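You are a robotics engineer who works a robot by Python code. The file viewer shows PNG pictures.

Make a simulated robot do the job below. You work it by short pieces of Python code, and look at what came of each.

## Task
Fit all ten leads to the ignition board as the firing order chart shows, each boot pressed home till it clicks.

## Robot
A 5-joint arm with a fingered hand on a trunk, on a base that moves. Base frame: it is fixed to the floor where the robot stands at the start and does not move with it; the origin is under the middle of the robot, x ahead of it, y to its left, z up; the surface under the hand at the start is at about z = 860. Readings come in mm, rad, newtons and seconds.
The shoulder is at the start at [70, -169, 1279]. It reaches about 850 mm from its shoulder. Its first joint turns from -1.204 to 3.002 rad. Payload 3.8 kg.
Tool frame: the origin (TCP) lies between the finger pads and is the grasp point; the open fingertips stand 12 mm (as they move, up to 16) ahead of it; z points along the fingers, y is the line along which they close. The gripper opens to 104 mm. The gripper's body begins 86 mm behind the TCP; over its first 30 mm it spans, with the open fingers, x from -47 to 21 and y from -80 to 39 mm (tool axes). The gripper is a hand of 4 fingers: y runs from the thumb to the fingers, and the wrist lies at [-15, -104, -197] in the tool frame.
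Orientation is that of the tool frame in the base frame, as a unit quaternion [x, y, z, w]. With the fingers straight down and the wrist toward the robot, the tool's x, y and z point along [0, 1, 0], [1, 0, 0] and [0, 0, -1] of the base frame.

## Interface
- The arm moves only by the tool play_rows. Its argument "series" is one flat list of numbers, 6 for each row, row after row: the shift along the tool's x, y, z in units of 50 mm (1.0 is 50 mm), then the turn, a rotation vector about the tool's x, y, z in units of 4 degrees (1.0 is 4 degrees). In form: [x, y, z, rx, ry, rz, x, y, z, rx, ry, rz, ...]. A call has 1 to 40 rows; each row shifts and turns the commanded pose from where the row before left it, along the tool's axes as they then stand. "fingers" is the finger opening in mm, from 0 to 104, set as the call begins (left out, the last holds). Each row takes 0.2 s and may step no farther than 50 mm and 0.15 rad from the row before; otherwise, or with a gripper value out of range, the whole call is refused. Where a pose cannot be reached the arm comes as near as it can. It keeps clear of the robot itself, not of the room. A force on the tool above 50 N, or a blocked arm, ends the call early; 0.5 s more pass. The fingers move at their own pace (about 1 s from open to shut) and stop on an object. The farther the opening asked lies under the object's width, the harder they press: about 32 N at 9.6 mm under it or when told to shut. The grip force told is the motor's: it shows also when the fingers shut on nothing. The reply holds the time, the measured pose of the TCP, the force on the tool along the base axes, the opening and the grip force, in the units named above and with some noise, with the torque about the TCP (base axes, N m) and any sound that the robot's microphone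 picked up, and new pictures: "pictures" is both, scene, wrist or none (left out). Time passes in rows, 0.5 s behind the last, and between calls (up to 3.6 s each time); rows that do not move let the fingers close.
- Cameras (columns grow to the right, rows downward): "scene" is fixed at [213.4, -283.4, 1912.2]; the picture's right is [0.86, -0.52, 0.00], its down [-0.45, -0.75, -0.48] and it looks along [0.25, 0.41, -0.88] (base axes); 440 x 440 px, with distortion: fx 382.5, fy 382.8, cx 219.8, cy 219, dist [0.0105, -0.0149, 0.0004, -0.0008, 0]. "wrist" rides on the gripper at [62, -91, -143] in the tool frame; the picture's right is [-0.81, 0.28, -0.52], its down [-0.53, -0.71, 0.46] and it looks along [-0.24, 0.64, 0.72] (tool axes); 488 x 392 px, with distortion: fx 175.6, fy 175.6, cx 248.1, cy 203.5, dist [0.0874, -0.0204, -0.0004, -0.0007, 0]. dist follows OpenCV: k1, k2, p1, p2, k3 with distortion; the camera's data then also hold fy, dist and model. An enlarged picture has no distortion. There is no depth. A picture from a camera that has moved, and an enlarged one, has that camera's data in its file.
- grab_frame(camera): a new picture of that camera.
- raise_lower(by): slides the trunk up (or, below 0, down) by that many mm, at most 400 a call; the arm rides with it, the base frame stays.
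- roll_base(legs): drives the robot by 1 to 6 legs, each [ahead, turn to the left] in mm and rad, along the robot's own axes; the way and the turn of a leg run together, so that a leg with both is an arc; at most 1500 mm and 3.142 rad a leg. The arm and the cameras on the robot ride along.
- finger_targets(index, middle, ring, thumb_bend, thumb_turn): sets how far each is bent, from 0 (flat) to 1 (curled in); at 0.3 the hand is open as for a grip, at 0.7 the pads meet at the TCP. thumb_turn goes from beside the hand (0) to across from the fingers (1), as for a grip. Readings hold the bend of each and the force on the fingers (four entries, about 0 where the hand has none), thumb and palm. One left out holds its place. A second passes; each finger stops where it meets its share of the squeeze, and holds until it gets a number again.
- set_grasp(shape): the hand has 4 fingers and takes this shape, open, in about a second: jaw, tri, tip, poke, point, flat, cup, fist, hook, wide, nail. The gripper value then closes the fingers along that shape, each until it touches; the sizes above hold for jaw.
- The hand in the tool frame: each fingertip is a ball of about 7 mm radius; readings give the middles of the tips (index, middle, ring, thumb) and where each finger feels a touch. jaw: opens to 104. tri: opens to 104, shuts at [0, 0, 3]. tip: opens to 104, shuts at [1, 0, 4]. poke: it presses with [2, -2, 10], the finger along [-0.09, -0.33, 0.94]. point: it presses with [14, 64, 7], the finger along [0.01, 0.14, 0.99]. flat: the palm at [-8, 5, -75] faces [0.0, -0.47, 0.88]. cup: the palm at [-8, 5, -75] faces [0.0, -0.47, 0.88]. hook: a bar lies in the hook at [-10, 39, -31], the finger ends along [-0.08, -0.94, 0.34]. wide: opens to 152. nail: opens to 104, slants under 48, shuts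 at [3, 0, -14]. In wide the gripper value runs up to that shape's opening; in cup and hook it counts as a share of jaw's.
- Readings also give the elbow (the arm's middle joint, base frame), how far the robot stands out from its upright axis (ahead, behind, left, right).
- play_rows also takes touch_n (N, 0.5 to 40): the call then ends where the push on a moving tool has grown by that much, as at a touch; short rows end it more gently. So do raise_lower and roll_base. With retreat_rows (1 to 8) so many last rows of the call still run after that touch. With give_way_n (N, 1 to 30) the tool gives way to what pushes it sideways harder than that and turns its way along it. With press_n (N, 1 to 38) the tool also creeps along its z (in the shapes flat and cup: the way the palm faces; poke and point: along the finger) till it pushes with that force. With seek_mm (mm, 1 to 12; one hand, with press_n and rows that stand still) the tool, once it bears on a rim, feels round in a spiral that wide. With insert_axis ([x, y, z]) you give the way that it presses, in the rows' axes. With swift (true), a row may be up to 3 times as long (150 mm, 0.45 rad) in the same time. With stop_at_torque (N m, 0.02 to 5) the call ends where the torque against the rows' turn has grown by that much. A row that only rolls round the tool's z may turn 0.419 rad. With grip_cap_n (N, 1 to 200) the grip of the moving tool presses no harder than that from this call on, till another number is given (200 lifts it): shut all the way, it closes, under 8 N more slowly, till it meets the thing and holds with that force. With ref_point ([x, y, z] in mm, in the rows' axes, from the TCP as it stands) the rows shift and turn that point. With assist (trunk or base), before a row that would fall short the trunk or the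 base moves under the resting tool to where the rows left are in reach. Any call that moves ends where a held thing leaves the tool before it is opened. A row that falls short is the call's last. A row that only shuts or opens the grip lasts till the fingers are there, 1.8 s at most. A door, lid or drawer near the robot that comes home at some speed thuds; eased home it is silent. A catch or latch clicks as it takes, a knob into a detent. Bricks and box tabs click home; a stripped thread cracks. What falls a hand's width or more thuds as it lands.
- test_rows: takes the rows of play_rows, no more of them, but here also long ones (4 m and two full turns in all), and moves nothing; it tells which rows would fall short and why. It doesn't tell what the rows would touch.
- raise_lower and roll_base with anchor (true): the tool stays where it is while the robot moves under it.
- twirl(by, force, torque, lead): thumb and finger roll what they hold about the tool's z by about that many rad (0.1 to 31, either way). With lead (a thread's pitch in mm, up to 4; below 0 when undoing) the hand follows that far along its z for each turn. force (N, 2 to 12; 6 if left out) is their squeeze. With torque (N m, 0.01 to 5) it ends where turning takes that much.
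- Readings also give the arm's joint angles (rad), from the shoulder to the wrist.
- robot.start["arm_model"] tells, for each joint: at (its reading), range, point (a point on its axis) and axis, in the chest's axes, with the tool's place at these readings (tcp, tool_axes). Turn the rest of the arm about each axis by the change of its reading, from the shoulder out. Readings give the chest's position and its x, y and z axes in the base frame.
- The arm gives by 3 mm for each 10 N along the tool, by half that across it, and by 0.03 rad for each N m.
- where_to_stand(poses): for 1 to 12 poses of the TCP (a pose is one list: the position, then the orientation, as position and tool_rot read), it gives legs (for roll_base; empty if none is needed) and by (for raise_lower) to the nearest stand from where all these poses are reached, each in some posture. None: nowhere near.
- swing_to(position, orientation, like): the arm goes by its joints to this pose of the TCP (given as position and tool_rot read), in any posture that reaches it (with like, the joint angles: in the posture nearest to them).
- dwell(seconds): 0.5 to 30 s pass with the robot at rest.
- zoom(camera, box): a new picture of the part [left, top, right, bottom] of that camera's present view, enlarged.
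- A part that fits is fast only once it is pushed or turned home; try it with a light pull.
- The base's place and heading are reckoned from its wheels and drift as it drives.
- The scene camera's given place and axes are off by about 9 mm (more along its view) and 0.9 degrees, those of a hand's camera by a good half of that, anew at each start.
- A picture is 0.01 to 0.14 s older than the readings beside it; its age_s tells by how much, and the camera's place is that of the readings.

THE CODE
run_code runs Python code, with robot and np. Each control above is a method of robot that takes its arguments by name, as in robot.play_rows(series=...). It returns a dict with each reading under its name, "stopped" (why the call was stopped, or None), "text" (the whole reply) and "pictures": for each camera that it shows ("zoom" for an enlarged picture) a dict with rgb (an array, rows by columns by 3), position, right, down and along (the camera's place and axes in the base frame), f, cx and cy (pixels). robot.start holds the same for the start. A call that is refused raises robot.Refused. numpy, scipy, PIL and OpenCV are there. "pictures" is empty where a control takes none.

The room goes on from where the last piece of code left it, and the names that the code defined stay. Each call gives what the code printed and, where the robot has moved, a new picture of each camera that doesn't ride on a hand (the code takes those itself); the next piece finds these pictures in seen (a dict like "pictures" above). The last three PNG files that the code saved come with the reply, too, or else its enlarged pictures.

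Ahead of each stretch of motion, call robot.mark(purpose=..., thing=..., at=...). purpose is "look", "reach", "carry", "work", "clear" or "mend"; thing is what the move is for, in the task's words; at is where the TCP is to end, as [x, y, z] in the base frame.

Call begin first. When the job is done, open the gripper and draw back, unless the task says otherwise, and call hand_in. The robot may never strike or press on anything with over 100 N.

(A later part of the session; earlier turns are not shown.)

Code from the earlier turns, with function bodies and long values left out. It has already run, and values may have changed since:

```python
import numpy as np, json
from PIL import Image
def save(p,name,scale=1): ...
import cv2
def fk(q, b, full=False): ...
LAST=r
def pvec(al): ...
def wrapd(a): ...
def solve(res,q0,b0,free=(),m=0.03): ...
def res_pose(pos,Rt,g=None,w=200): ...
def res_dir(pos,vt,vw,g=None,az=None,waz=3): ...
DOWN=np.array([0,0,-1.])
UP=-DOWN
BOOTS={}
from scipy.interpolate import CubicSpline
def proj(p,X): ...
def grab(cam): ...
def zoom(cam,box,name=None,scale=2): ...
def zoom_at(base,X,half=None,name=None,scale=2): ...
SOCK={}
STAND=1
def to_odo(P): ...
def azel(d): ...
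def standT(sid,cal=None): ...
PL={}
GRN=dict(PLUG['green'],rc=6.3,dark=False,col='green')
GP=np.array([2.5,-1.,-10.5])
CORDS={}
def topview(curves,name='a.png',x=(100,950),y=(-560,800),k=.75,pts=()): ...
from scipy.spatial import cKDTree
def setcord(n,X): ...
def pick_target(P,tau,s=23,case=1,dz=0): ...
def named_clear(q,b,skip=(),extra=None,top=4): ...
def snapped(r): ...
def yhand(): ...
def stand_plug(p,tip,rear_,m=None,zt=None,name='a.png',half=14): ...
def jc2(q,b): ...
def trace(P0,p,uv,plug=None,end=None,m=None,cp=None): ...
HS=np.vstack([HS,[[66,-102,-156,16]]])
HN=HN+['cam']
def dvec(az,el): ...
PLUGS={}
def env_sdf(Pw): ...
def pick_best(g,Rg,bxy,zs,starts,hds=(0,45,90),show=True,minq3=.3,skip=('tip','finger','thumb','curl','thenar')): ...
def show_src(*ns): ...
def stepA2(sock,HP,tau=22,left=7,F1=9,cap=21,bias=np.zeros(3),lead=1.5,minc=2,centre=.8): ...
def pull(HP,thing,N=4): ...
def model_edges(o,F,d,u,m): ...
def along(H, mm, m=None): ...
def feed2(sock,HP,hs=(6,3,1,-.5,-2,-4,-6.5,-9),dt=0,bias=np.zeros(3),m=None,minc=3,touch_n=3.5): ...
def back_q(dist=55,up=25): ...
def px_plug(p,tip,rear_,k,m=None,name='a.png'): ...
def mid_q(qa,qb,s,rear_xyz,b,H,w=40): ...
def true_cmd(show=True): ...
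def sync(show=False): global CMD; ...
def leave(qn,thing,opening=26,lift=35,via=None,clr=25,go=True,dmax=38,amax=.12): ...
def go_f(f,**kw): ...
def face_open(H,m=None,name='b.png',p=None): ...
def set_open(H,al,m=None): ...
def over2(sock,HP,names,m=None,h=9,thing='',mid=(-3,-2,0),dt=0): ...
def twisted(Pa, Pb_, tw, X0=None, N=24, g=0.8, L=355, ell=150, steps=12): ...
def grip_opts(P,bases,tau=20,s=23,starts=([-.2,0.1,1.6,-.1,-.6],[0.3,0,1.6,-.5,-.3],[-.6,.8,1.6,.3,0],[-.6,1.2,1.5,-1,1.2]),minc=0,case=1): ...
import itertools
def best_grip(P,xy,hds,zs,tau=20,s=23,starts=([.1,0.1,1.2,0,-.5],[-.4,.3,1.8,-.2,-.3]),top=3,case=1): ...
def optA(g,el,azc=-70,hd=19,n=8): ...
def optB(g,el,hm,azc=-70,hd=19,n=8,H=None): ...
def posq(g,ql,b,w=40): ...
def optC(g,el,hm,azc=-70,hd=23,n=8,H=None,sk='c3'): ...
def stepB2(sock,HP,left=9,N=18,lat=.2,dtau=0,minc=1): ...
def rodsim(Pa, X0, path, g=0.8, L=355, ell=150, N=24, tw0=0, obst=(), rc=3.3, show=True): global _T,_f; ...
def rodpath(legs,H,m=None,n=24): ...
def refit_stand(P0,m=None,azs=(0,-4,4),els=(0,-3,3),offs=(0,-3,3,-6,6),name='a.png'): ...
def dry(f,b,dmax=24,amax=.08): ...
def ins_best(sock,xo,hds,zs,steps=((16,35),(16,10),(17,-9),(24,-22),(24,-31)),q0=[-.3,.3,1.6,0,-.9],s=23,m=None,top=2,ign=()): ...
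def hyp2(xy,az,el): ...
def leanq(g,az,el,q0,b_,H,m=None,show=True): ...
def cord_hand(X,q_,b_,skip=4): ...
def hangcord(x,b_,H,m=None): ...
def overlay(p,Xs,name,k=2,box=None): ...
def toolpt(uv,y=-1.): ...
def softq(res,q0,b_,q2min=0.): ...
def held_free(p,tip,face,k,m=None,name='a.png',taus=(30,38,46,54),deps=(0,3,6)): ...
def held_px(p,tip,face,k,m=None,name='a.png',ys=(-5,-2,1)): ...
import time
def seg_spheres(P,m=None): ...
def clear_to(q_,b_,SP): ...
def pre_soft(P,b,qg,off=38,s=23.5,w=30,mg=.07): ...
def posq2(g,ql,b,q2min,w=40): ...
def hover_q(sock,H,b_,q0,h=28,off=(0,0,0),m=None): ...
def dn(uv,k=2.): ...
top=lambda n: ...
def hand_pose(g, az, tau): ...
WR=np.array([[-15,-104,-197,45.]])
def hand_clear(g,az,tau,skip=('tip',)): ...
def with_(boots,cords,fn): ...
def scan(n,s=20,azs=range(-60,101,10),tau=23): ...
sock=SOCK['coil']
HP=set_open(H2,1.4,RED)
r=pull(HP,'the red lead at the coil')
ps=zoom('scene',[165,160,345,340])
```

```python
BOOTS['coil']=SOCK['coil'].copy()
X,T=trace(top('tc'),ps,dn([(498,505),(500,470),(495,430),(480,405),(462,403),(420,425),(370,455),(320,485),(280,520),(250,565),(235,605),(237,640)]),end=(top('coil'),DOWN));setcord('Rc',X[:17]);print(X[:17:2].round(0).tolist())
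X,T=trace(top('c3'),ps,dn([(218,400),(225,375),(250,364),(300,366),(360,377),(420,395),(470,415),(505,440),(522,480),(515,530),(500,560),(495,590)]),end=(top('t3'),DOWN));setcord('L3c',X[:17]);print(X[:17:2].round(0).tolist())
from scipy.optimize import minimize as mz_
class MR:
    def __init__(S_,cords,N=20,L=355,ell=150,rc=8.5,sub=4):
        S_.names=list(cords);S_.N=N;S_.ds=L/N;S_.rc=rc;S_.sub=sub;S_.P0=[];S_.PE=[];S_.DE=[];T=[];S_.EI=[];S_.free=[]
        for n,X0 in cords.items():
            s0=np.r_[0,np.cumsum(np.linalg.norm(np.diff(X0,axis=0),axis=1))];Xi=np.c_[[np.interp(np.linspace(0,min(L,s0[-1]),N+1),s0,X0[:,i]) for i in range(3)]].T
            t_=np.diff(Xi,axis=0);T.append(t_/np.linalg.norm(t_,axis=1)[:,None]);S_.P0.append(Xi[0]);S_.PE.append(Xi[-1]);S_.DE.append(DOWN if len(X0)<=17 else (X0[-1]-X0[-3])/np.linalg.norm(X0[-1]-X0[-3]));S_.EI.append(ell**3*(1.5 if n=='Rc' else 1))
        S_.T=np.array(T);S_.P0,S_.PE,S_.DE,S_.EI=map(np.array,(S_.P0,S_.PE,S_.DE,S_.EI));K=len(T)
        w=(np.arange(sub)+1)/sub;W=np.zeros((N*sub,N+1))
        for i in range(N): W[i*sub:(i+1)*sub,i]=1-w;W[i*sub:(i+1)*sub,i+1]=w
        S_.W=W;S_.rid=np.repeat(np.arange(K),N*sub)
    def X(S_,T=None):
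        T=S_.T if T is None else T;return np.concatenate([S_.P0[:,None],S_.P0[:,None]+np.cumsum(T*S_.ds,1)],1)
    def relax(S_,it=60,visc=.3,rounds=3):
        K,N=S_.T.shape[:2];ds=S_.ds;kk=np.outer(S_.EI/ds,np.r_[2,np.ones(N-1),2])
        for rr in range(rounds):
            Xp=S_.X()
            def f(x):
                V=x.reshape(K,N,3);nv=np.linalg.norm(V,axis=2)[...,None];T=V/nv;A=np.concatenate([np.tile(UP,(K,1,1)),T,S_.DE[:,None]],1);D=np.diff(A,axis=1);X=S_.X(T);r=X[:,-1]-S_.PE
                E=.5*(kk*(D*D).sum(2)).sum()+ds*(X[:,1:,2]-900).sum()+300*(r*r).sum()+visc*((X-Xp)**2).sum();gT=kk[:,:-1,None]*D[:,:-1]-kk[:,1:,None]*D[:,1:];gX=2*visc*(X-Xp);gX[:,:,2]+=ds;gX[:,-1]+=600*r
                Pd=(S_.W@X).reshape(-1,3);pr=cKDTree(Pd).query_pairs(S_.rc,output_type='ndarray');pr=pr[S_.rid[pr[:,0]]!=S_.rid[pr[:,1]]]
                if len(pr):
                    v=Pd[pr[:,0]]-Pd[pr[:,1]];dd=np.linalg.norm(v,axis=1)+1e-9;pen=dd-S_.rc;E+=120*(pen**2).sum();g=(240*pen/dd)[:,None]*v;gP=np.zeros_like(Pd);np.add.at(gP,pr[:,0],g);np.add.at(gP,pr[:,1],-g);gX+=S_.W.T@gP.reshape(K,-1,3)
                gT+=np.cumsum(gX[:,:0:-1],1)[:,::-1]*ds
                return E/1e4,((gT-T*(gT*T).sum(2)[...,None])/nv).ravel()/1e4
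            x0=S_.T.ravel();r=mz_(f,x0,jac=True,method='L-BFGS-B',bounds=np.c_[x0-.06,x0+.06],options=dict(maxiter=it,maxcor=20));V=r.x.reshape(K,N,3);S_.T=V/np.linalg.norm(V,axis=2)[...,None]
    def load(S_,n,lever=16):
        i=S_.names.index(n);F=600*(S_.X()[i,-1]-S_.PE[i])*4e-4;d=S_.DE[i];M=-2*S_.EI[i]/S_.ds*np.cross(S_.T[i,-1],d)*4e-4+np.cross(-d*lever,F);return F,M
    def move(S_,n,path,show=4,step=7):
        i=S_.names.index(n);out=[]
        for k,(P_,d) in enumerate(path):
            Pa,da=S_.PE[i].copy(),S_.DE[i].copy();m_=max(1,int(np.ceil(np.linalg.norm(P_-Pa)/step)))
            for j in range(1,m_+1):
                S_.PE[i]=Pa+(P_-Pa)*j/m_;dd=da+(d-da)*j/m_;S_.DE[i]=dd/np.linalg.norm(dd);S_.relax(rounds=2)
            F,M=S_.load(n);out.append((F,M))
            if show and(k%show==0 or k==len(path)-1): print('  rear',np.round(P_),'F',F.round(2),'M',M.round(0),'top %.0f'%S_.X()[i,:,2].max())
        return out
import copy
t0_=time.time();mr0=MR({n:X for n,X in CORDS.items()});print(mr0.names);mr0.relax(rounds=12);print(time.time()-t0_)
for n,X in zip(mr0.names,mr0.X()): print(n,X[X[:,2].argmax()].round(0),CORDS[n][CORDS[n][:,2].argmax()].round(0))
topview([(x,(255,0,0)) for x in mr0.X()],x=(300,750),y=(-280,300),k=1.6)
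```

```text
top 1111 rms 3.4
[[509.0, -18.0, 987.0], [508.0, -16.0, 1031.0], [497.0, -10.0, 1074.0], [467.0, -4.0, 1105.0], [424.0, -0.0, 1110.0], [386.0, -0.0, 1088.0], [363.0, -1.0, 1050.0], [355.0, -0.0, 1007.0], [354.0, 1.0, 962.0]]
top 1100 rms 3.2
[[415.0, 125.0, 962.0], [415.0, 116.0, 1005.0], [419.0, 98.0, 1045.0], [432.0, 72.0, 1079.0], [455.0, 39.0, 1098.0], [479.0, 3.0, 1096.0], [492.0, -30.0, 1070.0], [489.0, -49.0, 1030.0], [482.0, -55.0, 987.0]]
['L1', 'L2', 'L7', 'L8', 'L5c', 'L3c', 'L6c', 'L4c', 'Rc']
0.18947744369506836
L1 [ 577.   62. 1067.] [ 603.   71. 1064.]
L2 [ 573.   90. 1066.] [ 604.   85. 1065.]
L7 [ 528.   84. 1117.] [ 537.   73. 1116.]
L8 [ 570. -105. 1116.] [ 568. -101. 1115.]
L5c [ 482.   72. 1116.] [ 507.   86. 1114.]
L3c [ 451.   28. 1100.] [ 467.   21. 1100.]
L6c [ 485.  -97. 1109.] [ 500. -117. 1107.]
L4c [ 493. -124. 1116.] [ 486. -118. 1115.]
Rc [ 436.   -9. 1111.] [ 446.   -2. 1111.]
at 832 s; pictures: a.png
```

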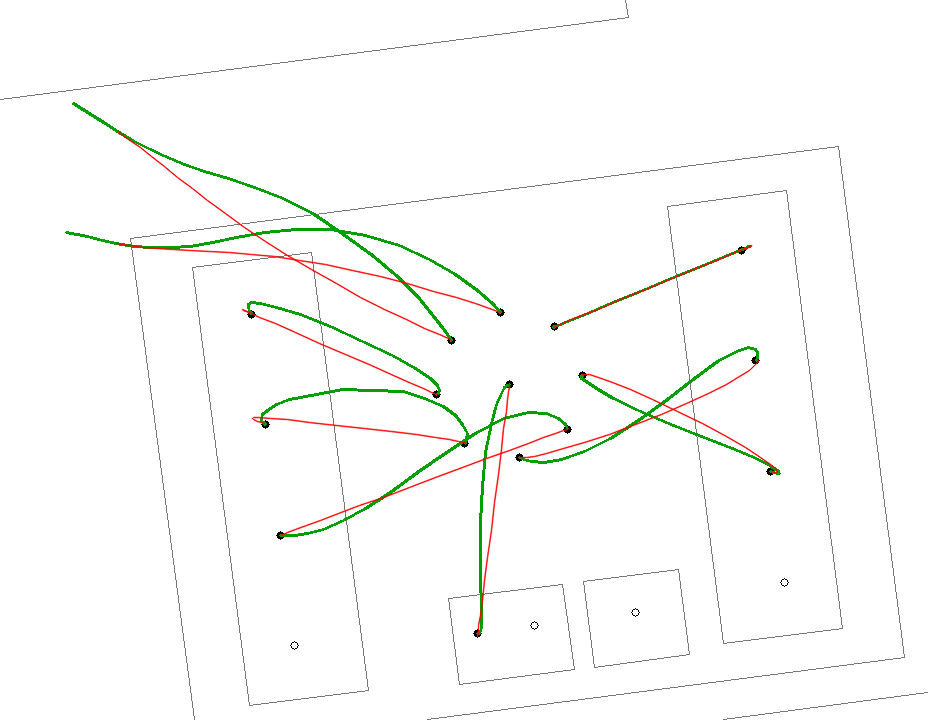

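```python
def way(pts,n=6):
    P=np.array([p[0] for p in pts],float);D=np.array([dvec(*p[1]) for p in pts]);s=np.r_[0,np.cumsum(np.linalg.norm(np.diff(P,axis=0),axis=1))];cs,cd=CubicSpline(s,P,bc_type='natural'),CubicSpline(s,D,bc_type='natural')
    return [(cs(x),cd(x)/np.linalg.norm(cd(x))) for x in np.linspace(0,s[-1],int(s[-1]/15)+2)]
DN=(0,-90);i2=mr0.names.index('L2');i1=mr0.names.index('L1')
mA=copy.deepcopy(mr0);r0=mA.PE[i2]
print('A: round the left and front')
oA=mA.move('L2',way([(r0,(83,-61)),(r0+[0,0,130],(83,-61)),((580,205,1100),(100,-70)),((470,185,1110),(140,-80)),((385,130,1120),DN),((335,20,1120),DN),((350,-110,1090),DN),((385,-185,1030),DN),((387,-190,1000),DN),((387,-190,985),DN),((387,-190,962),DN)]),show=4)
print(mA.X()[i2].round(0)[::2].tolist())
mB=copy.deepcopy(mA);r1=mB.PE[i1];print('L1')
oB=mB.move('L1',way([(r1,(107,-55)),(r1+[0,0,130],(107,-55)),((520,200,1090),(120,-70)),((420,170,1090),(140,-80)),((355,122,1040),DN),((347,115,1000),DN),((347,115,985),DN),((347,115,962),DN)]),show=3)
print(mB.X()[i1].round(0)[::2].tolist())
topview([(x,(255,0,0)) for x in mB.X()],x=(300,750),y=(-280,300),k=1.6)
```

```text
A: round the left and front
  rear [668. 226. 925.] F [-0.02  0.03  0.01] M [-3. -9. -5.] top 1066
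  rear [679. 230. 990.] F [ 0.01  0.04 -0.04] M [ 4. -5. -2.] top 1090
  rear [ 673.  228. 1046.] F [ 0.01  0.04 -0.06] M [ 8. -5. -2.] top 1118
  rear [ 634.  217. 1083.] F [ 0.02  0.07 -0.06] M [ 9. -4. -2.] top 1149
  rear [ 575.  204. 1101.] F [ 0.01  0.1  -0.06] M [10. -2. -1.] top 1169
  rear [ 516.  196. 1107.] F [-0.02  0.1  -0.07] M [11.  2. -1.] top 1175
  rear [ 460.  181. 1111.] F [-0.04  0.07 -0.09] M [13.  7. -1.] top 1177
  rear [ 408.  152. 1117.] F [-0.04  0.04 -0.12] M [14. 14. -0.] top 1180
  rear [ 368.  108. 1122.] F [-0.02  0.01 -0.15] M [11. 21.  0.] top 1181
  rear [ 343.   54. 1122.] F [-0.01  0.   -0.16] M [ 4. 24. -0.] top 1180
  rear [ 333.   -4. 1117.] F [ 0.01  0.   -0.16] M [-3. 25.  0.] top 1175
  rear [ 336.  -62. 1106.] F [ 0.02  0.01 -0.15] M [-9. 23.  0.] top 1165
  rear [ 353. -118. 1087.] F [ 0.03  0.02 -0.14] M [-15.  20.  -0.] top 1150
  rear [ 376. -167. 1057.] F [ 0.04  0.05 -0.13] M [-18.  16.  -0.] top 1126
  rear [ 387. -190. 1006.] F [ 0.07  0.15 -0.04] M [-23.  12.   0.] top 1094
  rear [ 387. -190.  962.] F [0.09 0.21 0.03] M [-23.  11.  -0.] top 1073
[[537.0, 18.0, 987.0], [531.0, 11.0, 1021.0], [516.0, -5.0, 1048.0], [494.0, -27.0, 1066.0], [470.0, -52.0, 1073.0], [448.0, -80.0, 1071.0], [430.0, -108.0, 1061.0], [414.0, -136.0, 1045.0], [401.0, -161.0, 1024.0], [391.0, -181.0, 996.0], [387.0, -189.0, 962.0]]
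L1
  rear [598. 227. 925.] F [ 0.    0.08 -0.02] M [ -3. -19. -12.] top 1068
  rear [608. 231. 976.] F [ 0.01  0.08 -0.03] M [ 0. -2. -1.] top 1086
  rear [ 610.  232. 1021.] F [ 0.01  0.07 -0.04] M [ 3. -2. -2.] top 1105
  rear [ 597.  227. 1056.] F [ 0.    0.07 -0.05] M [ 7. -2. -2.] top 1126
  rear [ 563.  214. 1078.] F [-0.01  0.07 -0.06] M [ 9. -0. -2.] top 1144
  rear [ 520.  200. 1090.] F [-0.02  0.06 -0.07] M [12.  2. -1.] top 1155
  rear [ 476.  189. 1095.] F [-0.02  0.04 -0.09] M [15.  6. -1.] top 1158
  rear [ 434.  176. 1093.] F [-0.01  0.01 -0.11] M [16. 10. -1.] top 1155
  rear [ 396.  156. 1081.] F [ 0.01 -0.01 -0.12] M [15. 14. -0.] top 1146
  rear [ 366.  132. 1058.] F [ 0.02 -0.02 -0.12] M [13. 17. -0.] top 1131
  rear [ 349.  117. 1021.] F [ 0.04 -0.04 -0.08] M [12. 16.  0.] top 1108
  rear [347. 115. 977.] F [ 0.14 -0.04  0.09] M [ 8. 17. -0.] top 1088
  rear [347. 115. 962.] F [ 0.15 -0.02  0.12] M [ 5. 17.  0.] top 1079
[[555.0, -13.0, 987.0], [546.0, -9.0, 1021.0], [526.0, -0.0, 1048.0], [499.0, 14.0, 1067.0], [471.0, 33.0, 1078.0], [444.0, 55.0, 1079.0], [417.0, 77.0, 1071.0], [392.0, 94.0, 1054.0], [370.0, 106.0, 1028.0], [354.0, 113.0, 997.0], [348.0, 115.0, 963.0]]
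at 832 s; pictures: a.png
```

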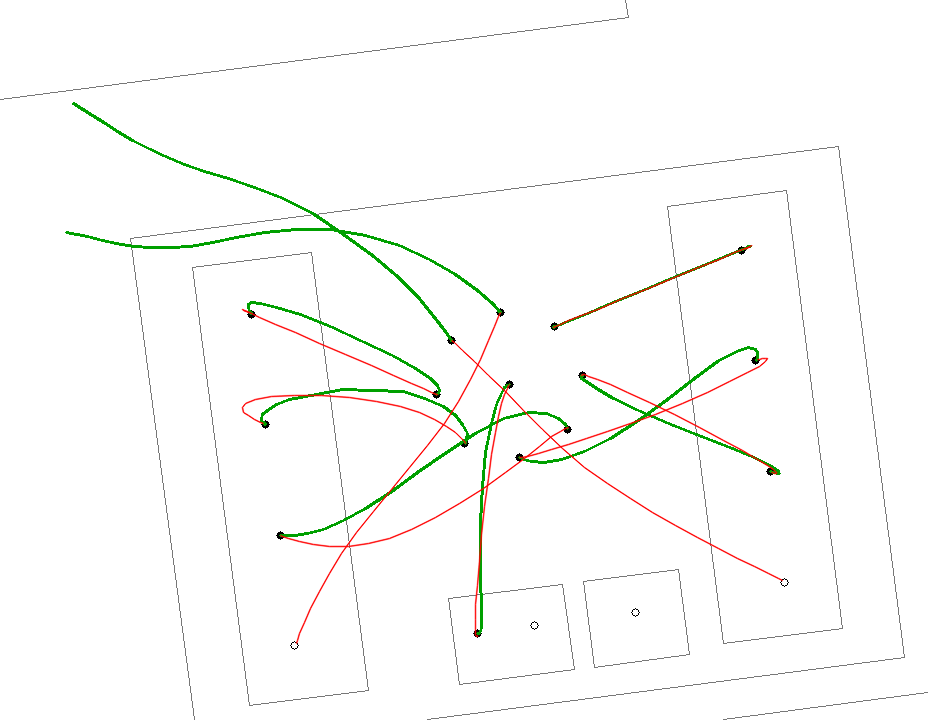

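```python
def relax2(S_,it=25,visc=1.5,rounds=3):
    K,N=S_.T.shape[:2];ds=S_.ds;kk=np.outer(S_.EI/ds,np.r_[2,np.ones(N-1),2]);n_=N*S_.sub
    for rr in range(rounds):
        Xp=S_.X();Pp=(S_.W@Xp).reshape(-1,3);pr=cKDTree(Pp).query_pairs(S_.rc+7,output_type='ndarray');pr=pr[S_.rid[pr[:,0]]!=S_.rid[pr[:,1]]]
        nv_=Pp[pr[:,0]]-Pp[pr[:,1]];nv_/=np.linalg.norm(nv_,axis=1)[:,None]+1e-9
        def f(x):
            V=x.reshape(K,N,3);nv=np.linalg.norm(V,axis=2)[...,None];T=V/nv;A=np.concatenate([np.tile(UP,(K,1,1)),T,S_.DE[:,None]],1);D=np.diff(A,axis=1);X=S_.X(T);r=X[:,-1]-S_.PE
            E=.5*(kk*(D*D).sum(2)).sum()+ds*(X[:,1:,2]-900).sum()+300*(r*r).sum()+visc*((X-Xp)**2).sum();gT=kk[:,:-1,None]*D[:,:-1]-kk[:,1:,None]*D[:,1:];gX=2*visc*(X-Xp);gX[:,:,2]+=ds;gX[:,-1]+=600*r
            Pd=(S_.W@X).reshape(-1,3);pen=np.minimum(((Pd[pr[:,0]]-Pd[pr[:,1]])*nv_).sum(1)-S_.rc,0);E+=150*(pen**2).sum();g=(300*pen)[:,None]*nv_;gP=np.zeros_like(Pd);np.add.at(gP,pr[:,0],g);np.add.at(gP,pr[:,1],-g);gX+=S_.W.T@gP.reshape(K,-1,3)
            gT+=np.cumsum(gX[:,:0:-1],1)[:,::-1]*ds
            return E/1e4,((gT-T*(gT*T).sum(2)[...,None])/nv).ravel()/1e4
        x0=S_.T.ravel();r=mz_(f,x0,jac=True,method='L-BFGS-B',options=dict(maxiter=120,maxcor=20,ftol=1e-12));V=r.x.reshape(K,N,3);Tn=V/np.linalg.norm(V,axis=2)[...,None]
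        mv=np.linalg.norm(S_.X(Tn)-Xp,axis=2).max()
        if mv>3.5: Tn=S_.T+(Tn-S_.T)*3.5/mv;Tn/=np.linalg.norm(Tn,axis=2)[...,None]
        S_.T=Tn
MR.relax=relax2
def over_(M_,n):
    # height of cord n over the others where they cross in plan
    XX=M_.W@M_.X();i=M_.names.index(n);o=[]
    for j,k in enumerate(M_.names):
        if j==i: continue
        D=np.linalg.norm(XX[i][:,None,:2]-XX[j][None,:,:2],axis=2);a,c=np.unravel_index(D.argmin(),D.shape)
        if D.min()<4: o.append((k,int(XX[i][a,2]-XX[j][c,2]),int(XX[i][a,2])))
    return o
t0_=time.time();C0=dict(CORDS);C0['Rc']=CORDS['Rc']+np.sin(np.linspace(0,np.pi,17))[:,None]*[0,0,6];C0['L2']=CORDS['L2']+np.sin(np.minimum(np.arange(20)/16,1)*np.pi)[:,None]*[0,0,8]
mr0=MR(C0);mr0.relax(rounds=25);print([(n,over_(mr0,n)) for n in('Rc','L4c','L2')])
mA=copy.deepcopy(mr0);r0=mA.PE[i2]
oA=mA.move('L2',way([(r0,(83,-61)),(r0+[0,0,130],(83,-61)),((580,205,1100),(100,-70)),((470,185,1110),(140,-80)),((385,130,1120),DN),((335,20,1120),DN),((350,-110,1090),DN),((385,-185,1030),DN),((387,-190,1000),DN),((387,-190,985),DN),((387,-190,962),DN)]),show=5,step=4)
print(over_(mA,'L2'),time.time()-t0_)
mB=copy.deepcopy(mA);r1=mB.PE[i1];print('L1')
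oB=mB.move('L1',way([(r1,(107,-55)),(r1+[0,0,130],(107,-55)),((520,200,1090),(120,-70)),((420,170,1090),(140,-80)),((355,122,1040),DN),((347,115,1000),DN),((347,115,985),DN),((347,115,962),DN)]),show=3,step=4)
print(over_(mB,'L1'),time.time()-t0_)
topview([(x,(255,0,0)) for x in mB.X()],x=(300,750),y=(-280,300),k=1.6)
```

```text
[('Rc', [('L3c', 19, 1105)]), ('L4c', [('L6c', 9, 1114)]), ('L2', [('L1', 9, 1073)])]
  rear [665. 222. 935.] F [-0.02  0.07 -0.01] M [-3. -6. -3.] top 1073
  rear [ 679.  225. 1018.] F [ 0.02  0.05 -0.05] M [ 5. -4. -2.] top 1105
  rear [ 653.  219. 1076.] F [ 0.03  0.06 -0.06] M [ 9. -5. -2.] top 1141
  rear [ 580.  205. 1100.] F [ 0.02  0.1  -0.06] M [10. -1. -1.] top 1167
  rear [ 506.  194. 1107.] F [-0.02  0.1  -0.07] M [12.  3. -1.] top 1175
  rear [ 437.  170. 1113.] F [-0.04  0.06 -0.1 ] M [13. 10. -1.] top 1179
  rear [ 379.  123. 1121.] F [-0.02  0.02 -0.14] M [12. 19.  0.] top 1181
  rear [ 344.   57. 1122.] F [-0.    0.01 -0.16] M [ 4. 24. -0.] top 1180
  rear [ 332.  -16. 1115.] F [ 0.01  0.01 -0.16] M [-5. 25.  0.] top 1173
  rear [ 343.  -88. 1098.] F [ 0.02  0.02 -0.15] M [-13.  22.   0.] top 1159
  rear [ 370. -156. 1067.] F [ 0.04  0.05 -0.13] M [-18.  17.  -0.] top 1134
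  rear [ 387. -190. 1007.] F [ 0.09  0.17 -0.03] M [-23.  13.   0.] top 1095
  rear [ 387. -190.  962.] F [0.11 0.24 0.07] M [-25.  12.  -0.] top 1074
[('L3c', 25, 1072), ('L6c', 12, 1073), ('Rc', 27, 1058)] 4.153836965560913
L1
  rear [598. 227. 925.] F [-0.03  0.11 -0.06] M [ -7. -14.  -8.] top 1067
  rear [608. 231. 976.] F [ 0.01  0.08 -0.04] M [ 0. -2. -1.] top 1086
  rear [ 610.  232. 1021.] F [ 0.01  0.07 -0.04] M [ 3. -2. -2.] top 1105
  rear [ 597.  227. 1056.] F [ 0.01  0.07 -0.05] M [ 7. -1. -2.] top 1125
  rear [ 563.  214. 1078.] F [ 0.    0.07 -0.06] M [ 9.  0. -2.] top 1144
  rear [ 520.  200. 1090.] F [-0.01  0.07 -0.08] M [12.  3. -1.] top 1155
  rear [ 476.  189. 1095.] F [-0.01  0.04 -0.09] M [14.  7. -1.] top 1158
  rear [ 434.  176. 1093.] F [-0.01  0.01 -0.11] M [15. 11. -1.] top 1155
  rear [ 396.  156. 1081.] F [ 0.01 -0.01 -0.12] M [15. 15. -0.] top 1146
  rear [ 366.  132. 1058.] F [ 0.03 -0.02 -0.12] M [12. 17. -0.] top 1131
  rear [ 349.  117. 1021.] F [ 0.05 -0.04 -0.08] M [12. 17.  0.] top 1108
  rear [347. 115. 977.] F [ 0.17 -0.07  0.14] M [ 9. 19. -0.] top 1089
  rear [347. 115. 962.] F [ 0.18 -0.06  0.19] M [ 8. 18.  0.] top 1081
[('L2', 12, 1050), ('L5c', 15, 1075), ('L3c', 9, 1068)] 6.995784044265747
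at 832 s; pictures: a.png
```

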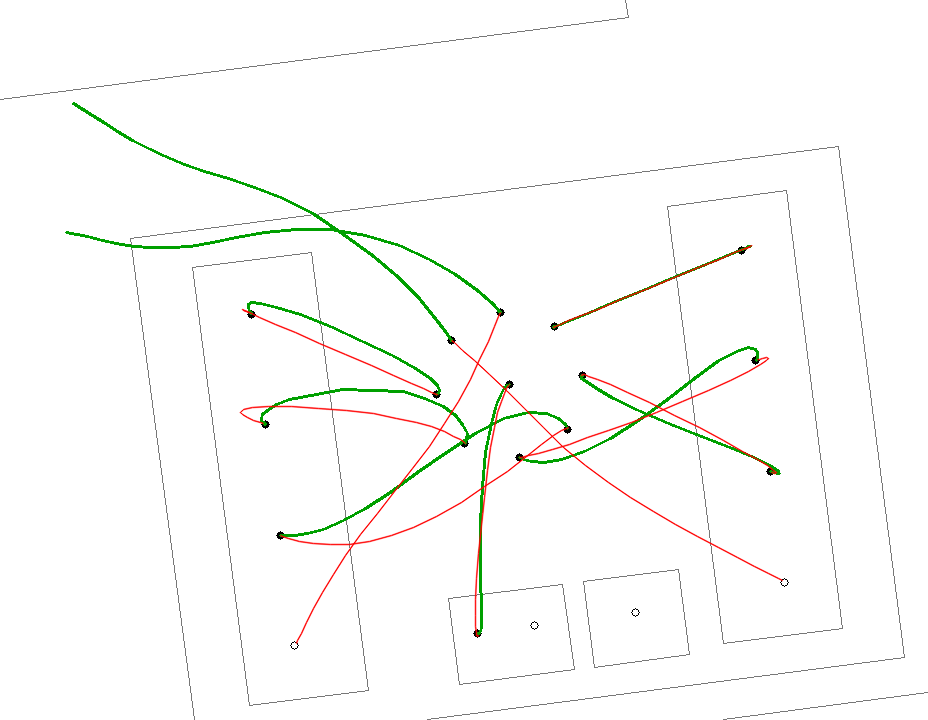

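```python
S1=grab('scene');pz=zoom_at(S1,np.array([648,242,890.]),26);save(pz,'b.png',2)
for n in('L1t','L2t'):
    F,d,u=PL[n];print(n,F,azel(d),(proj(pz,F+d*27)*2).round(),(proj(pz,F-d*40)*2).round())
pg=zoom_at(S1,np.array([805,575,865.]),75);save(pg,'c.png',2)
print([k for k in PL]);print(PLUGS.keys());show_src('pick_target','pick_best','grasp_q','lower_on','wrist_plug','scene_plug','px_plug')
```

```text
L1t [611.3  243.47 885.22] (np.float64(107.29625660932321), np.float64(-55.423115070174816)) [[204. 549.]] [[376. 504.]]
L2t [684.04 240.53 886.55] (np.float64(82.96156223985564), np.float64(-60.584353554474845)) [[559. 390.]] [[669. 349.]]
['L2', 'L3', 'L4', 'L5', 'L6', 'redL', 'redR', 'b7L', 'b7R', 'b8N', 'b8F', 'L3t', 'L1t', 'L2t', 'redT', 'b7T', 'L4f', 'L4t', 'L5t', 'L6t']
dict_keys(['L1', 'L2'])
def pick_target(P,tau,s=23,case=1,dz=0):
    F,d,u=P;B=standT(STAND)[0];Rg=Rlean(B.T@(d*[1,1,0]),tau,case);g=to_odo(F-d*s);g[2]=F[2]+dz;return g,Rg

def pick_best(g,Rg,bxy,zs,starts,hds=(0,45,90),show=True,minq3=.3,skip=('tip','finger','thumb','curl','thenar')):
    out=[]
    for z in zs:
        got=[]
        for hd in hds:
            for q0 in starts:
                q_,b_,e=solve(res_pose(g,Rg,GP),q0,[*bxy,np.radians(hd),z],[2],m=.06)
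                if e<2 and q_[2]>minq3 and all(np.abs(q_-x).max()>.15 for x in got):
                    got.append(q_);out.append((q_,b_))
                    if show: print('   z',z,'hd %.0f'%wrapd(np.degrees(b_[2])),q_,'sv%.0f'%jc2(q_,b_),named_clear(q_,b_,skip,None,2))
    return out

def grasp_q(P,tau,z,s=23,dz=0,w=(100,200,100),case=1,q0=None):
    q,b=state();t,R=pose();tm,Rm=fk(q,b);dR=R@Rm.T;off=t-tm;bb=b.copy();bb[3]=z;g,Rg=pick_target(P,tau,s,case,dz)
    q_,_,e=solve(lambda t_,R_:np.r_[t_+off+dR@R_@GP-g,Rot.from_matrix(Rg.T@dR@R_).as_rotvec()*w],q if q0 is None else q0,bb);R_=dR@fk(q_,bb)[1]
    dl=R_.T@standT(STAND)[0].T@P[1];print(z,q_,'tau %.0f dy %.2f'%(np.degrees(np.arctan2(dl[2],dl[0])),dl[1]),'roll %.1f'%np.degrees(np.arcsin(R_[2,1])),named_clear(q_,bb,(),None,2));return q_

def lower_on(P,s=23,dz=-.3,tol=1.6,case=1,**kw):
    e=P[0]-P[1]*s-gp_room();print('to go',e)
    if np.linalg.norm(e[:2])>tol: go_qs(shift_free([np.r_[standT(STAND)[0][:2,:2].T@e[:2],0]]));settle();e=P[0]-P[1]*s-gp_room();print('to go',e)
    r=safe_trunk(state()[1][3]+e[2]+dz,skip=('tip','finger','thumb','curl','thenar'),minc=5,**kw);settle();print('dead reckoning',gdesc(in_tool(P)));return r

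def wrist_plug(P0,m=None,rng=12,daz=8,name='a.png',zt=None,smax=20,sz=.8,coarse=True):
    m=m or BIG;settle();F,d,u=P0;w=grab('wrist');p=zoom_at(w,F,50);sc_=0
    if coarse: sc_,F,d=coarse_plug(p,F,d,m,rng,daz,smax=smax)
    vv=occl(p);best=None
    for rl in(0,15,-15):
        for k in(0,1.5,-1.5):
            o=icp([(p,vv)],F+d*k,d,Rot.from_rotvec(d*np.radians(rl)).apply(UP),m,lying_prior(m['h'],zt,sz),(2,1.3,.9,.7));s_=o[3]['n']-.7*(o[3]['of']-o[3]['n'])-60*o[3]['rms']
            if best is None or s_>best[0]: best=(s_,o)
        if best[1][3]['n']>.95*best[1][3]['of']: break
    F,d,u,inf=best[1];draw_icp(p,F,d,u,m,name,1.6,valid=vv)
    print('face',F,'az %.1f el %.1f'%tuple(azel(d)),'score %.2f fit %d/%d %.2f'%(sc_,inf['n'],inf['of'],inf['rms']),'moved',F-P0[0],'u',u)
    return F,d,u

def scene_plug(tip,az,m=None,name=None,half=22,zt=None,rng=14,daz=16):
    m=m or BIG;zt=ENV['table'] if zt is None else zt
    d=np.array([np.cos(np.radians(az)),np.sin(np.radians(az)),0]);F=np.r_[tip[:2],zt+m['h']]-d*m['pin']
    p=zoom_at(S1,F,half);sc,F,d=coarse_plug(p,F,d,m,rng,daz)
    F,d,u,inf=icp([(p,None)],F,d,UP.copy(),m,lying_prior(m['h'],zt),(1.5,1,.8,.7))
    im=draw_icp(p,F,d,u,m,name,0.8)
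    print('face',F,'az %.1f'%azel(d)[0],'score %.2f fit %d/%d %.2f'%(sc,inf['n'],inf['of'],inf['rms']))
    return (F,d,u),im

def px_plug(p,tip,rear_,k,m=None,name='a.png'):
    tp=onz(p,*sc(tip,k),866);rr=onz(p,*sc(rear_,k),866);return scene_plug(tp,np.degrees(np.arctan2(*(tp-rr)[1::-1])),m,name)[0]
at 832 s; pictures: b.png, c.png
```

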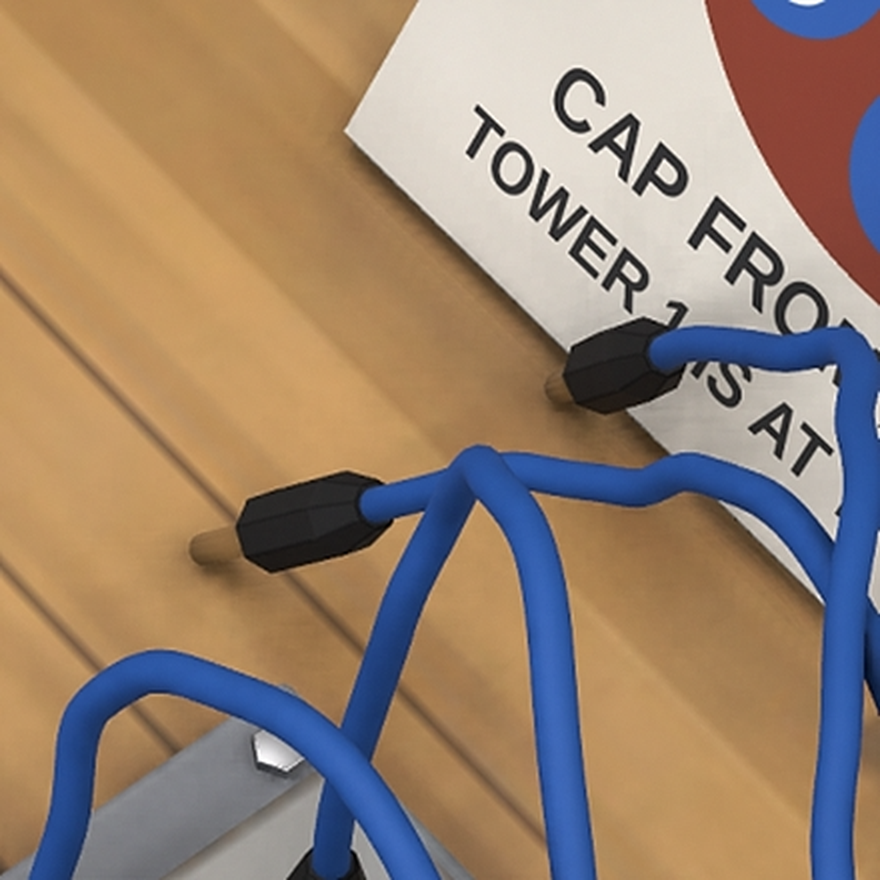

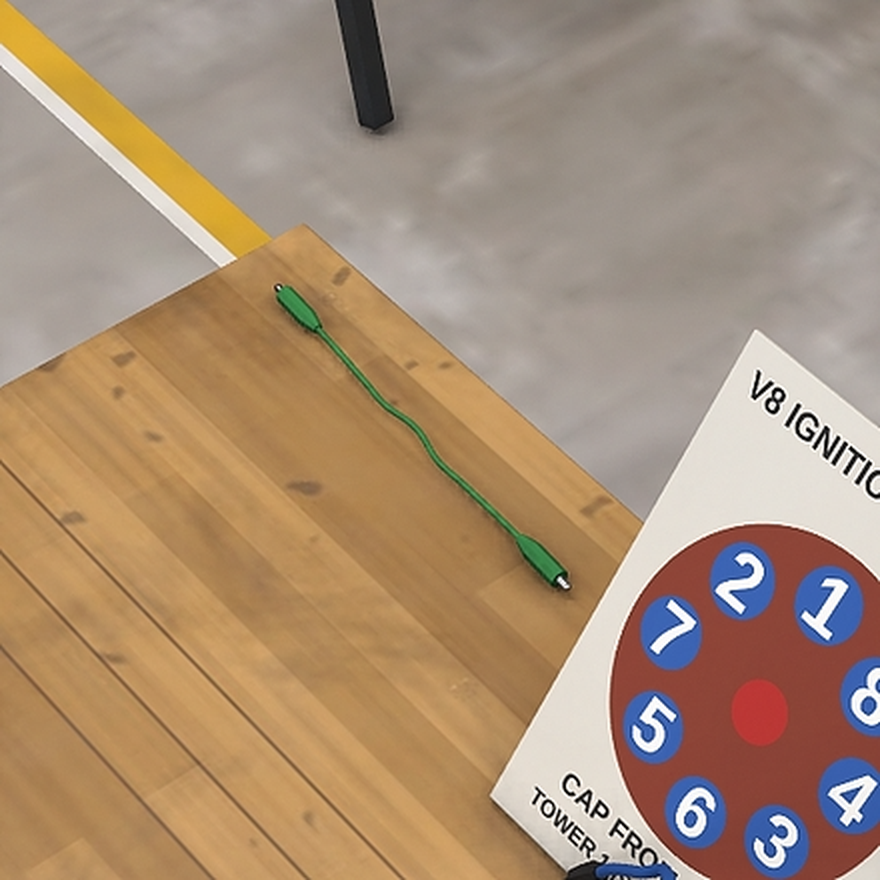

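```python
print({k:(v[0].round(),v[1].round(2)) for k,v in PLUGS.items()})
def q2min(q1): return np.interp(q1,[-1.15,-.85,-.72,-.55,-.3,3],[.9,.45,.18,.03,-.1,-.12])
def okq(x): return x[1]>=q2min(x[0]) and x[2]<2.36
def edge_x(y,dl=0): return 277-.13*y-284-dl
def bodo(xy,hd,z): o=to_odo(np.r_[xy,0.]);return np.array([o[0],o[1],np.radians(hd),z])
def grip_scan(P,xy,hds,zs,ign,tau=17,s=23.5,starts=([.1,.1,1.2,0,-.5],[-.4,.4,1.8,-.2,-.3],[.3,0,1.6,-.6,-1.2]),top=3):
    F,d,u=P;out=[]
    for hd,z in itertools.product(hds,zs):
        b_=bodo(xy,hd,z)
        for q0 in starts:
            q_,_,e=solve(res_dir(to_odo(F-d*s),pvec(90-tau),d,g=GP),q0,b_,m=.07)
            if e<1 and okq(q_): out.append(([c for c in named_clear(q_,b_,(),None,30) if c[2] not in ign][0],hd,z,q_,b_));break
    out.sort(key=lambda x:-x[0][0])
    for c,hd,z,q_,b_ in out[:top]: print('     hd',hd,'z',z,q_,'z',np.round(azel(fk(q_,b_)[1][:,2])),'sv%.0f'%jc2(q_,b_),c)
    return out
t0_=time.time()
for y in(150,250,350,450):
    xy=(edge_x(y),y);print('stand',np.round(xy));print('  L2t');grip_scan(PL['L2t'],xy,range(-30,51,10),(1200,1260,1320,1380),('cordL2','plugL2'))
print(time.time()-t0_)
```

```text
{'L1': (array([611., 243., 885.]), array([-0.17,  0.54, -0.82])), 'L2': (array([684., 241., 887.]), array([ 0.06,  0.49, -0.87]))}
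stand [-26. 150.]
  L2t
     hd 20 z 1260 [ 0.28  0.02  1.4  -0.12 -0.9 ] z [-12. -22.] sv76 (-33, 'wrist', 'bootc5')
     hd 20 z 1320 [ 0.3   0.02  1.16  0.1  -0.9 ] z [-12. -22.] sv67 (-33, 'wrist', 'bootc5')
     hd 20 z 1380 [ 0.38  0.02  0.81  0.37 -0.9 ] z [-12. -22.] sv49 (-33, 'wrist', 'bootc5')
stand [-40. 250.]
  L2t
     hd 10 z 1260 [ 0.33 -0.02  1.38 -0.24 -0.9 ] z [-21. -27.] sv80 (-19, 'thenar', 'plugL1')
     hd 10 z 1320 [ 0.35 -0.02  1.15 -0.03 -0.9 ] z [-21. -27.] sv71 (-19, 'thenar', 'plugL1')
     hd 10 z 1380 [ 0.42 -0.01  0.81  0.24 -0.9 ] z [-21. -27.] sv52 (-19, 'thenar', 'plugL1')
stand [-52. 350.]
  L2t
     hd 50 z 1260 [-0.17  1.07  1.6  -1.43  0.75] z [-77. -45.] sv27 (-4, 'finger', 'chart')
     hd 20 z 1260 [ 0.16  0.47  1.46 -0.14 -0.43] z [-18. -26.] sv69 (-18, 'thenar', 'plugL1')
     hd 20 z 1320 [ 0.18  0.41  1.22  0.07 -0.49] z [-18. -25.] sv66 (-18, 'thenar', 'plugL1')
stand [-66. 450.]
  L2t
     hd 50 z 1320 [-0.41  1.14  1.37 -1.07  0.96] z [-75. -45.] sv2 (-4, 'finger', 'chart')
     hd -10 z 1200 [ 0.63 -0.1   1.2  -0.53 -0.94] z [-39. -36.] sv95 (-10, 'thumb', 'plugL1')
     hd -10 z 1260 [ 0.62 -0.1   1.02 -0.33 -0.94] z [-40. -36.] sv84 (-10, 'thumb', 'plugL1')
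3.0418145656585693
at 832 s; pictures: none, as the robot has not moved
```

```python
P1=stand_plug(pz,(102,274),(186,252),name='a.png');P2=stand_plug(pz,(279,195),(332,175),name='c.png')
def roll_pose(P,psi,tau,s=23.5):
    F,d,u=P;e1=np.cross(UP,d);e1/=np.linalg.norm(e1);e2=np.cross(d,e1);y=np.cos(psi)*e1+np.sin(psi)*e2;n=np.cross(d,y);x=d*np.cos(np.radians(tau))-n*np.sin(np.radians(tau));z=np.cross(x,y);R=np.c_[x,y,z];return F-d*s-R@GP,R
def hc(t,R,ign):
    S_=np.vstack([HS,WR]);nm=HN+['wrist'];o=env_sdf(S_[:,:3]@R.T+t);L=[]
    for k,v in o.items():
        if k in ign: continue
        d=v-S_[:,3];i=d.argmin();L.append((round(float(d[i])),nm[i],k))
    return sorted(L)[:3]
for ta in(12,20):
  for psi in range(0,360,10):
    t,R=roll_pose(PL['L2t'],np.radians(psi),ta);a,e=azel(R[:,2])
    if -110<a<0: print(ta,psi,round(a),round(e),hc(t,R,('cordL2','plugL2')))
show_src('_env1')
```

```text
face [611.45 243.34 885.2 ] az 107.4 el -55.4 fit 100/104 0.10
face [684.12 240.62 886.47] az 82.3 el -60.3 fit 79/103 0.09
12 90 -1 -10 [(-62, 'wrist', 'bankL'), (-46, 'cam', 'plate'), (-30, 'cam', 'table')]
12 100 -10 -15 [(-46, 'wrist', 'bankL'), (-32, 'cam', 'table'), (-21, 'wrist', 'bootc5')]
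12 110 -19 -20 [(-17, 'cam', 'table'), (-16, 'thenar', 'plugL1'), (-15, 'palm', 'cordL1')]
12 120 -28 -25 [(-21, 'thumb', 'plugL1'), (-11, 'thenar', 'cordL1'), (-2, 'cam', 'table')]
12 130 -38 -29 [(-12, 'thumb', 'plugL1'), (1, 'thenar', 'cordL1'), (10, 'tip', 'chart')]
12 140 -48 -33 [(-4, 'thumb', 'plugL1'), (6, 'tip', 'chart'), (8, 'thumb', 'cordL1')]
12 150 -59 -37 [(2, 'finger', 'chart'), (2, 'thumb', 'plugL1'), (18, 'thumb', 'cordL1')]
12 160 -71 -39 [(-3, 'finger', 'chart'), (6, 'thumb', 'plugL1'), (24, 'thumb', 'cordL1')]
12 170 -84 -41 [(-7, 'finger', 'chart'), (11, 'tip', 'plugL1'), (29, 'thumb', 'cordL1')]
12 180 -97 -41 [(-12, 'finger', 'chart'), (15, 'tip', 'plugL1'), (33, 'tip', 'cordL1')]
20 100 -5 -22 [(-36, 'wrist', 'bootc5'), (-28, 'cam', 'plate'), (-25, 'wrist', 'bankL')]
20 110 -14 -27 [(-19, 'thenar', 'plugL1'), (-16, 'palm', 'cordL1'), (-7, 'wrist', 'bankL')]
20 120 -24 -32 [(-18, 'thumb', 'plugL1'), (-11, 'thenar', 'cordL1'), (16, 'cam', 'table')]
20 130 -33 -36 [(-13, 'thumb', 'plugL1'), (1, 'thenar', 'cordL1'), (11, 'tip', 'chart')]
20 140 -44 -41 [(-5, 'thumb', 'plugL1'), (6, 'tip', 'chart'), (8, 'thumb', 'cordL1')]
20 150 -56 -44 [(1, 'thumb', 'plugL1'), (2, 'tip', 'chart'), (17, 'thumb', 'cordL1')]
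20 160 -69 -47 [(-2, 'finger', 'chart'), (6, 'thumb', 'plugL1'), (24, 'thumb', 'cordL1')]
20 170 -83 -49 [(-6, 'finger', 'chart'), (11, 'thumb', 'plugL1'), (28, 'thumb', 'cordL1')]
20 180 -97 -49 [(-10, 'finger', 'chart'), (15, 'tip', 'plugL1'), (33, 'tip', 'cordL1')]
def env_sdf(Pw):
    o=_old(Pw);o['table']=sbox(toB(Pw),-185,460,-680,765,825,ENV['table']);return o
at 832 s; pictures: a.png, c.png
```

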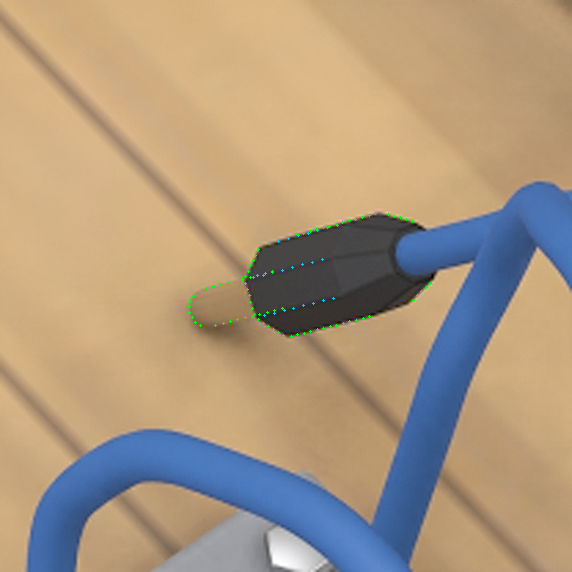

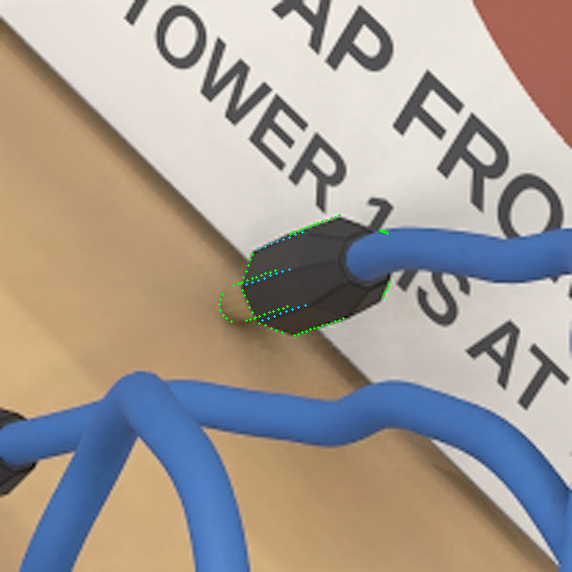

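```python
PL['L1t']=P1;PL['L2t']=P2;PLUGS['L1']=P1;PLUGS['L2']=P2
def roll_for(P,az,tau,s=23.5):
    ps_=np.radians(np.arange(0,360,1.));a=np.array([azel(roll_pose(P,x,tau,s)[1][:,2])[0] for x in ps_]);return roll_pose(P,ps_[np.abs(wrapd(a-az)).argmin()],tau,s)
def pose_scan(t_,R_,xy,zs,starts,ign=(),hds=(-20,20),show=True):
    g=to_odo(t_+R_@GP);Rg=standT(STAND)[0].T@R_;out=[]
    for z in zs:
        got=[]
        for hd in hds:
            for q0 in starts:
                q_,b_,e=solve(res_pose(g,Rg,GP),q0,bodo(xy,hd,z),[2],m=.06)
                if e<2 and q_[2]>.3 and all(np.abs(q_-x).max()>.15 for x in got):
                    got.append(q_);out.append((q_,b_))
                    if show: print('   z',z,'hd %.0f'%wrapd(np.degrees(b_[2])),q_,'ok' if okq(q_) else 'SELF','sv%.0f'%jc2(q_,b_),[c for c in named_clear(q_,b_,(),None,9) if c[2] not in ign][:3])
    return out
t_,R_=roll_for(P2,-52,17);print(azel(R_[:,2]))
for y in(400,470,540,610):
    xy=(edge_x(y),y);print('stand',np.round(xy));pose_scan(t_,R_,xy,(1150,1200,1250,1300,1350),([.6,0,1.2,-.5,-.9],[.2,.6,1.4,-.8,0.],[-.3,1.1,1.4,-1,.8]),('cordL2','plugL2'))
```

```text
(np.float64(-52.01313793796151), np.float64(-39.920808317943425))
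stand [-59. 400.]
   z 1150 hd 38 [-0.17  1.26  1.85 -1.22  0.67] ok sv15 [(-1, 'thumb', 'plugL1'), (4, 'tip', 'chart'), (6, 'fore', 'cordL3c')]
   z 1200 hd 43 [-0.68  1.6   1.78 -1.18  1.3 ] ok sv12 [(-1, 'thumb', 'plugL1'), (4, 'tip', 'chart'), (13, 'thumb', 'cordL1')]
   z 1250 hd 47 [-1.06  1.79  1.69 -1.17  1.75] ok sv31 [(-1, 'thumb', 'plugL1'), (4, 'tip', 'chart'), (13, 'thumb', 'cordL1')]
stand [-68. 470.]
   z 1150 hd 30 [ 0.03  1.09  1.73 -1.06  0.37] ok sv27 [(-1, 'thumb', 'plugL1'), (4, 'tip', 'chart'), (11, 'elbow', 'bankL')]
   z 1200 hd 36 [-0.94  1.89  1.67 -1.02  1.64] ok sv37 [(-1, 'thumb', 'plugL1'), (4, 'tip', 'chart'), (13, 'thumb', 'cordL1')]
stand [-77. 540.]
   z 1150 hd 14 [ 0.47  0.64  1.49 -0.9  -0.26] ok sv79 [(-8, 'elbow', 'table'), (-1, 'thumb', 'plugL1'), (4, 'tip', 'chart')]
   z 1150 hd 28 [-0.79  1.9   1.6  -0.82  1.49] ok sv31 [(-1, 'thumb', 'plugL1'), (4, 'tip', 'chart'), (12, 'thumb', 'cordL1')]
stand [-86. 610.]
   z 1150 hd -9 [ 0.87  0.15  0.99 -0.64 -0.75] ok sv97 [(-1, 'thumb', 'plugL1'), (4, 'tip', 'chart'), (13, 'thumb', 'cordL1')]
   z 1150 hd 29 [-0.51  1.6   1.43 -0.61  1.09] ok sv9 [(-1, 'thumb', 'plugL1'), (4, 'tip', 'chart'), (13, 'thumb', 'cordL1')]
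   z 1200 hd -6 [ 0.8   0.21  0.93 -0.52 -0.71] ok sv90 [(-1, 'thumb', 'plugL1'), (4, 'tip', 'chart'), (13, 'thumb', 'cordL1')]
   z 1200 hd 28 [-0.13  1.21  1.34 -0.57  0.56] ok sv2 [(-1, 'thumb', 'plugL1'), (4, 'tip', 'chart'), (13, 'thumb', 'cordL1')]
   z 1250 hd 1 [ 0.68  0.35  0.92 -0.42 -0.57] ok sv85 [(-1, 'thumb', 'plugL1'), (4, 'tip', 'chart'), (13, 'thumb', 'cordL1')]
   z 1250 hd 18 [ 0.33  0.77  1.15 -0.49 -0.08] ok sv65 [(-1, 'thumb', 'plugL1'), (4, 'tip', 'chart'), (13, 'thumb', 'cordL1')]
at 832 s; pictures: none, as the robot has not moved
```

```python
GA=px_plug(pg,(568,587),(520,537),2,GRN,'a.png');GB=px_plug(pg,(277,286),(319,331),2,GRN,'b.png');PL['gA']=GA;PL['gB']=GB
print(LAST.keys());print([ (k,LAST[k]) for k in LAST if 'stand' in k or 'out' in k])
for nm,P_ in(('near end',GA),('left end',GB)):
    for y in(470,610,720):
        xy=to_odo(np.array([edge_x(y),y,0]))[:2];print(nm,'stand y',y)
        g,Rg=pick_target(P_,21,21);o=pick_best(g,Rg,xy,(1150,1220,1290),([.8,.2,.6,0,-.2],[.3,.8,.8,0,.5],[.5,.5,.6,.5,-2.5],[.5,.5,.6,.5,2.5]),hds=(0,45,90),minq3=.15)
im=S1['rgb'].copy();an=np.linspace(0,6.3,60)
for c_ in((-86,610),(-40,230)):
    uv=proj(S1,np.c_[c_[0]+300*np.cos(an),c_[1]+300*np.sin(an),0*an]);cv2.polylines(im,[uv.astype(np.int32)],True,(255,0,0),1)
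Image.fromarray(im).resize((880,880)).save('c.png')
```

```text
face [806.07 440.13 865.96] az -84.7 score 0.93 fit 79/83 0.13
face [785.53 737.97 866.05] az 94.4 score 0.93 fit 86/93 0.13
dict_keys(['stopped', 'text', 'time_s', 'position', 'tool_rot', 'wrist_force', 'mean force', 'moment', 'finger_gap', 'finger_force', 'shape', 'bend', 'finger forces', 'fingertips', 'touch', 'joint angles', 'elbow', "joints allow a turn about the tool's z of", 'trunk travel left (down, up)', 'robot x, y, heading', 'stands out', 'chest position', 'chest axes', 'stops so far', 'pictures'])
[("joints allow a turn about the tool's z of", [0.0, 0.0]), ('stands out', [338.0, 272.0, 309.0, 309.0])]
near end stand y 470
near end stand y 610
near end stand y 720
left end stand y 470
left end stand y 610
   z 1150 hd 70 [-1.08  1.76  0.7   0.4   2.94] sv39 [(30, 'palm', 'table'), (238, 'wrist', 'chart')]
left end stand y 720
at 832 s; pictures: a.png, b.png, c.png
```

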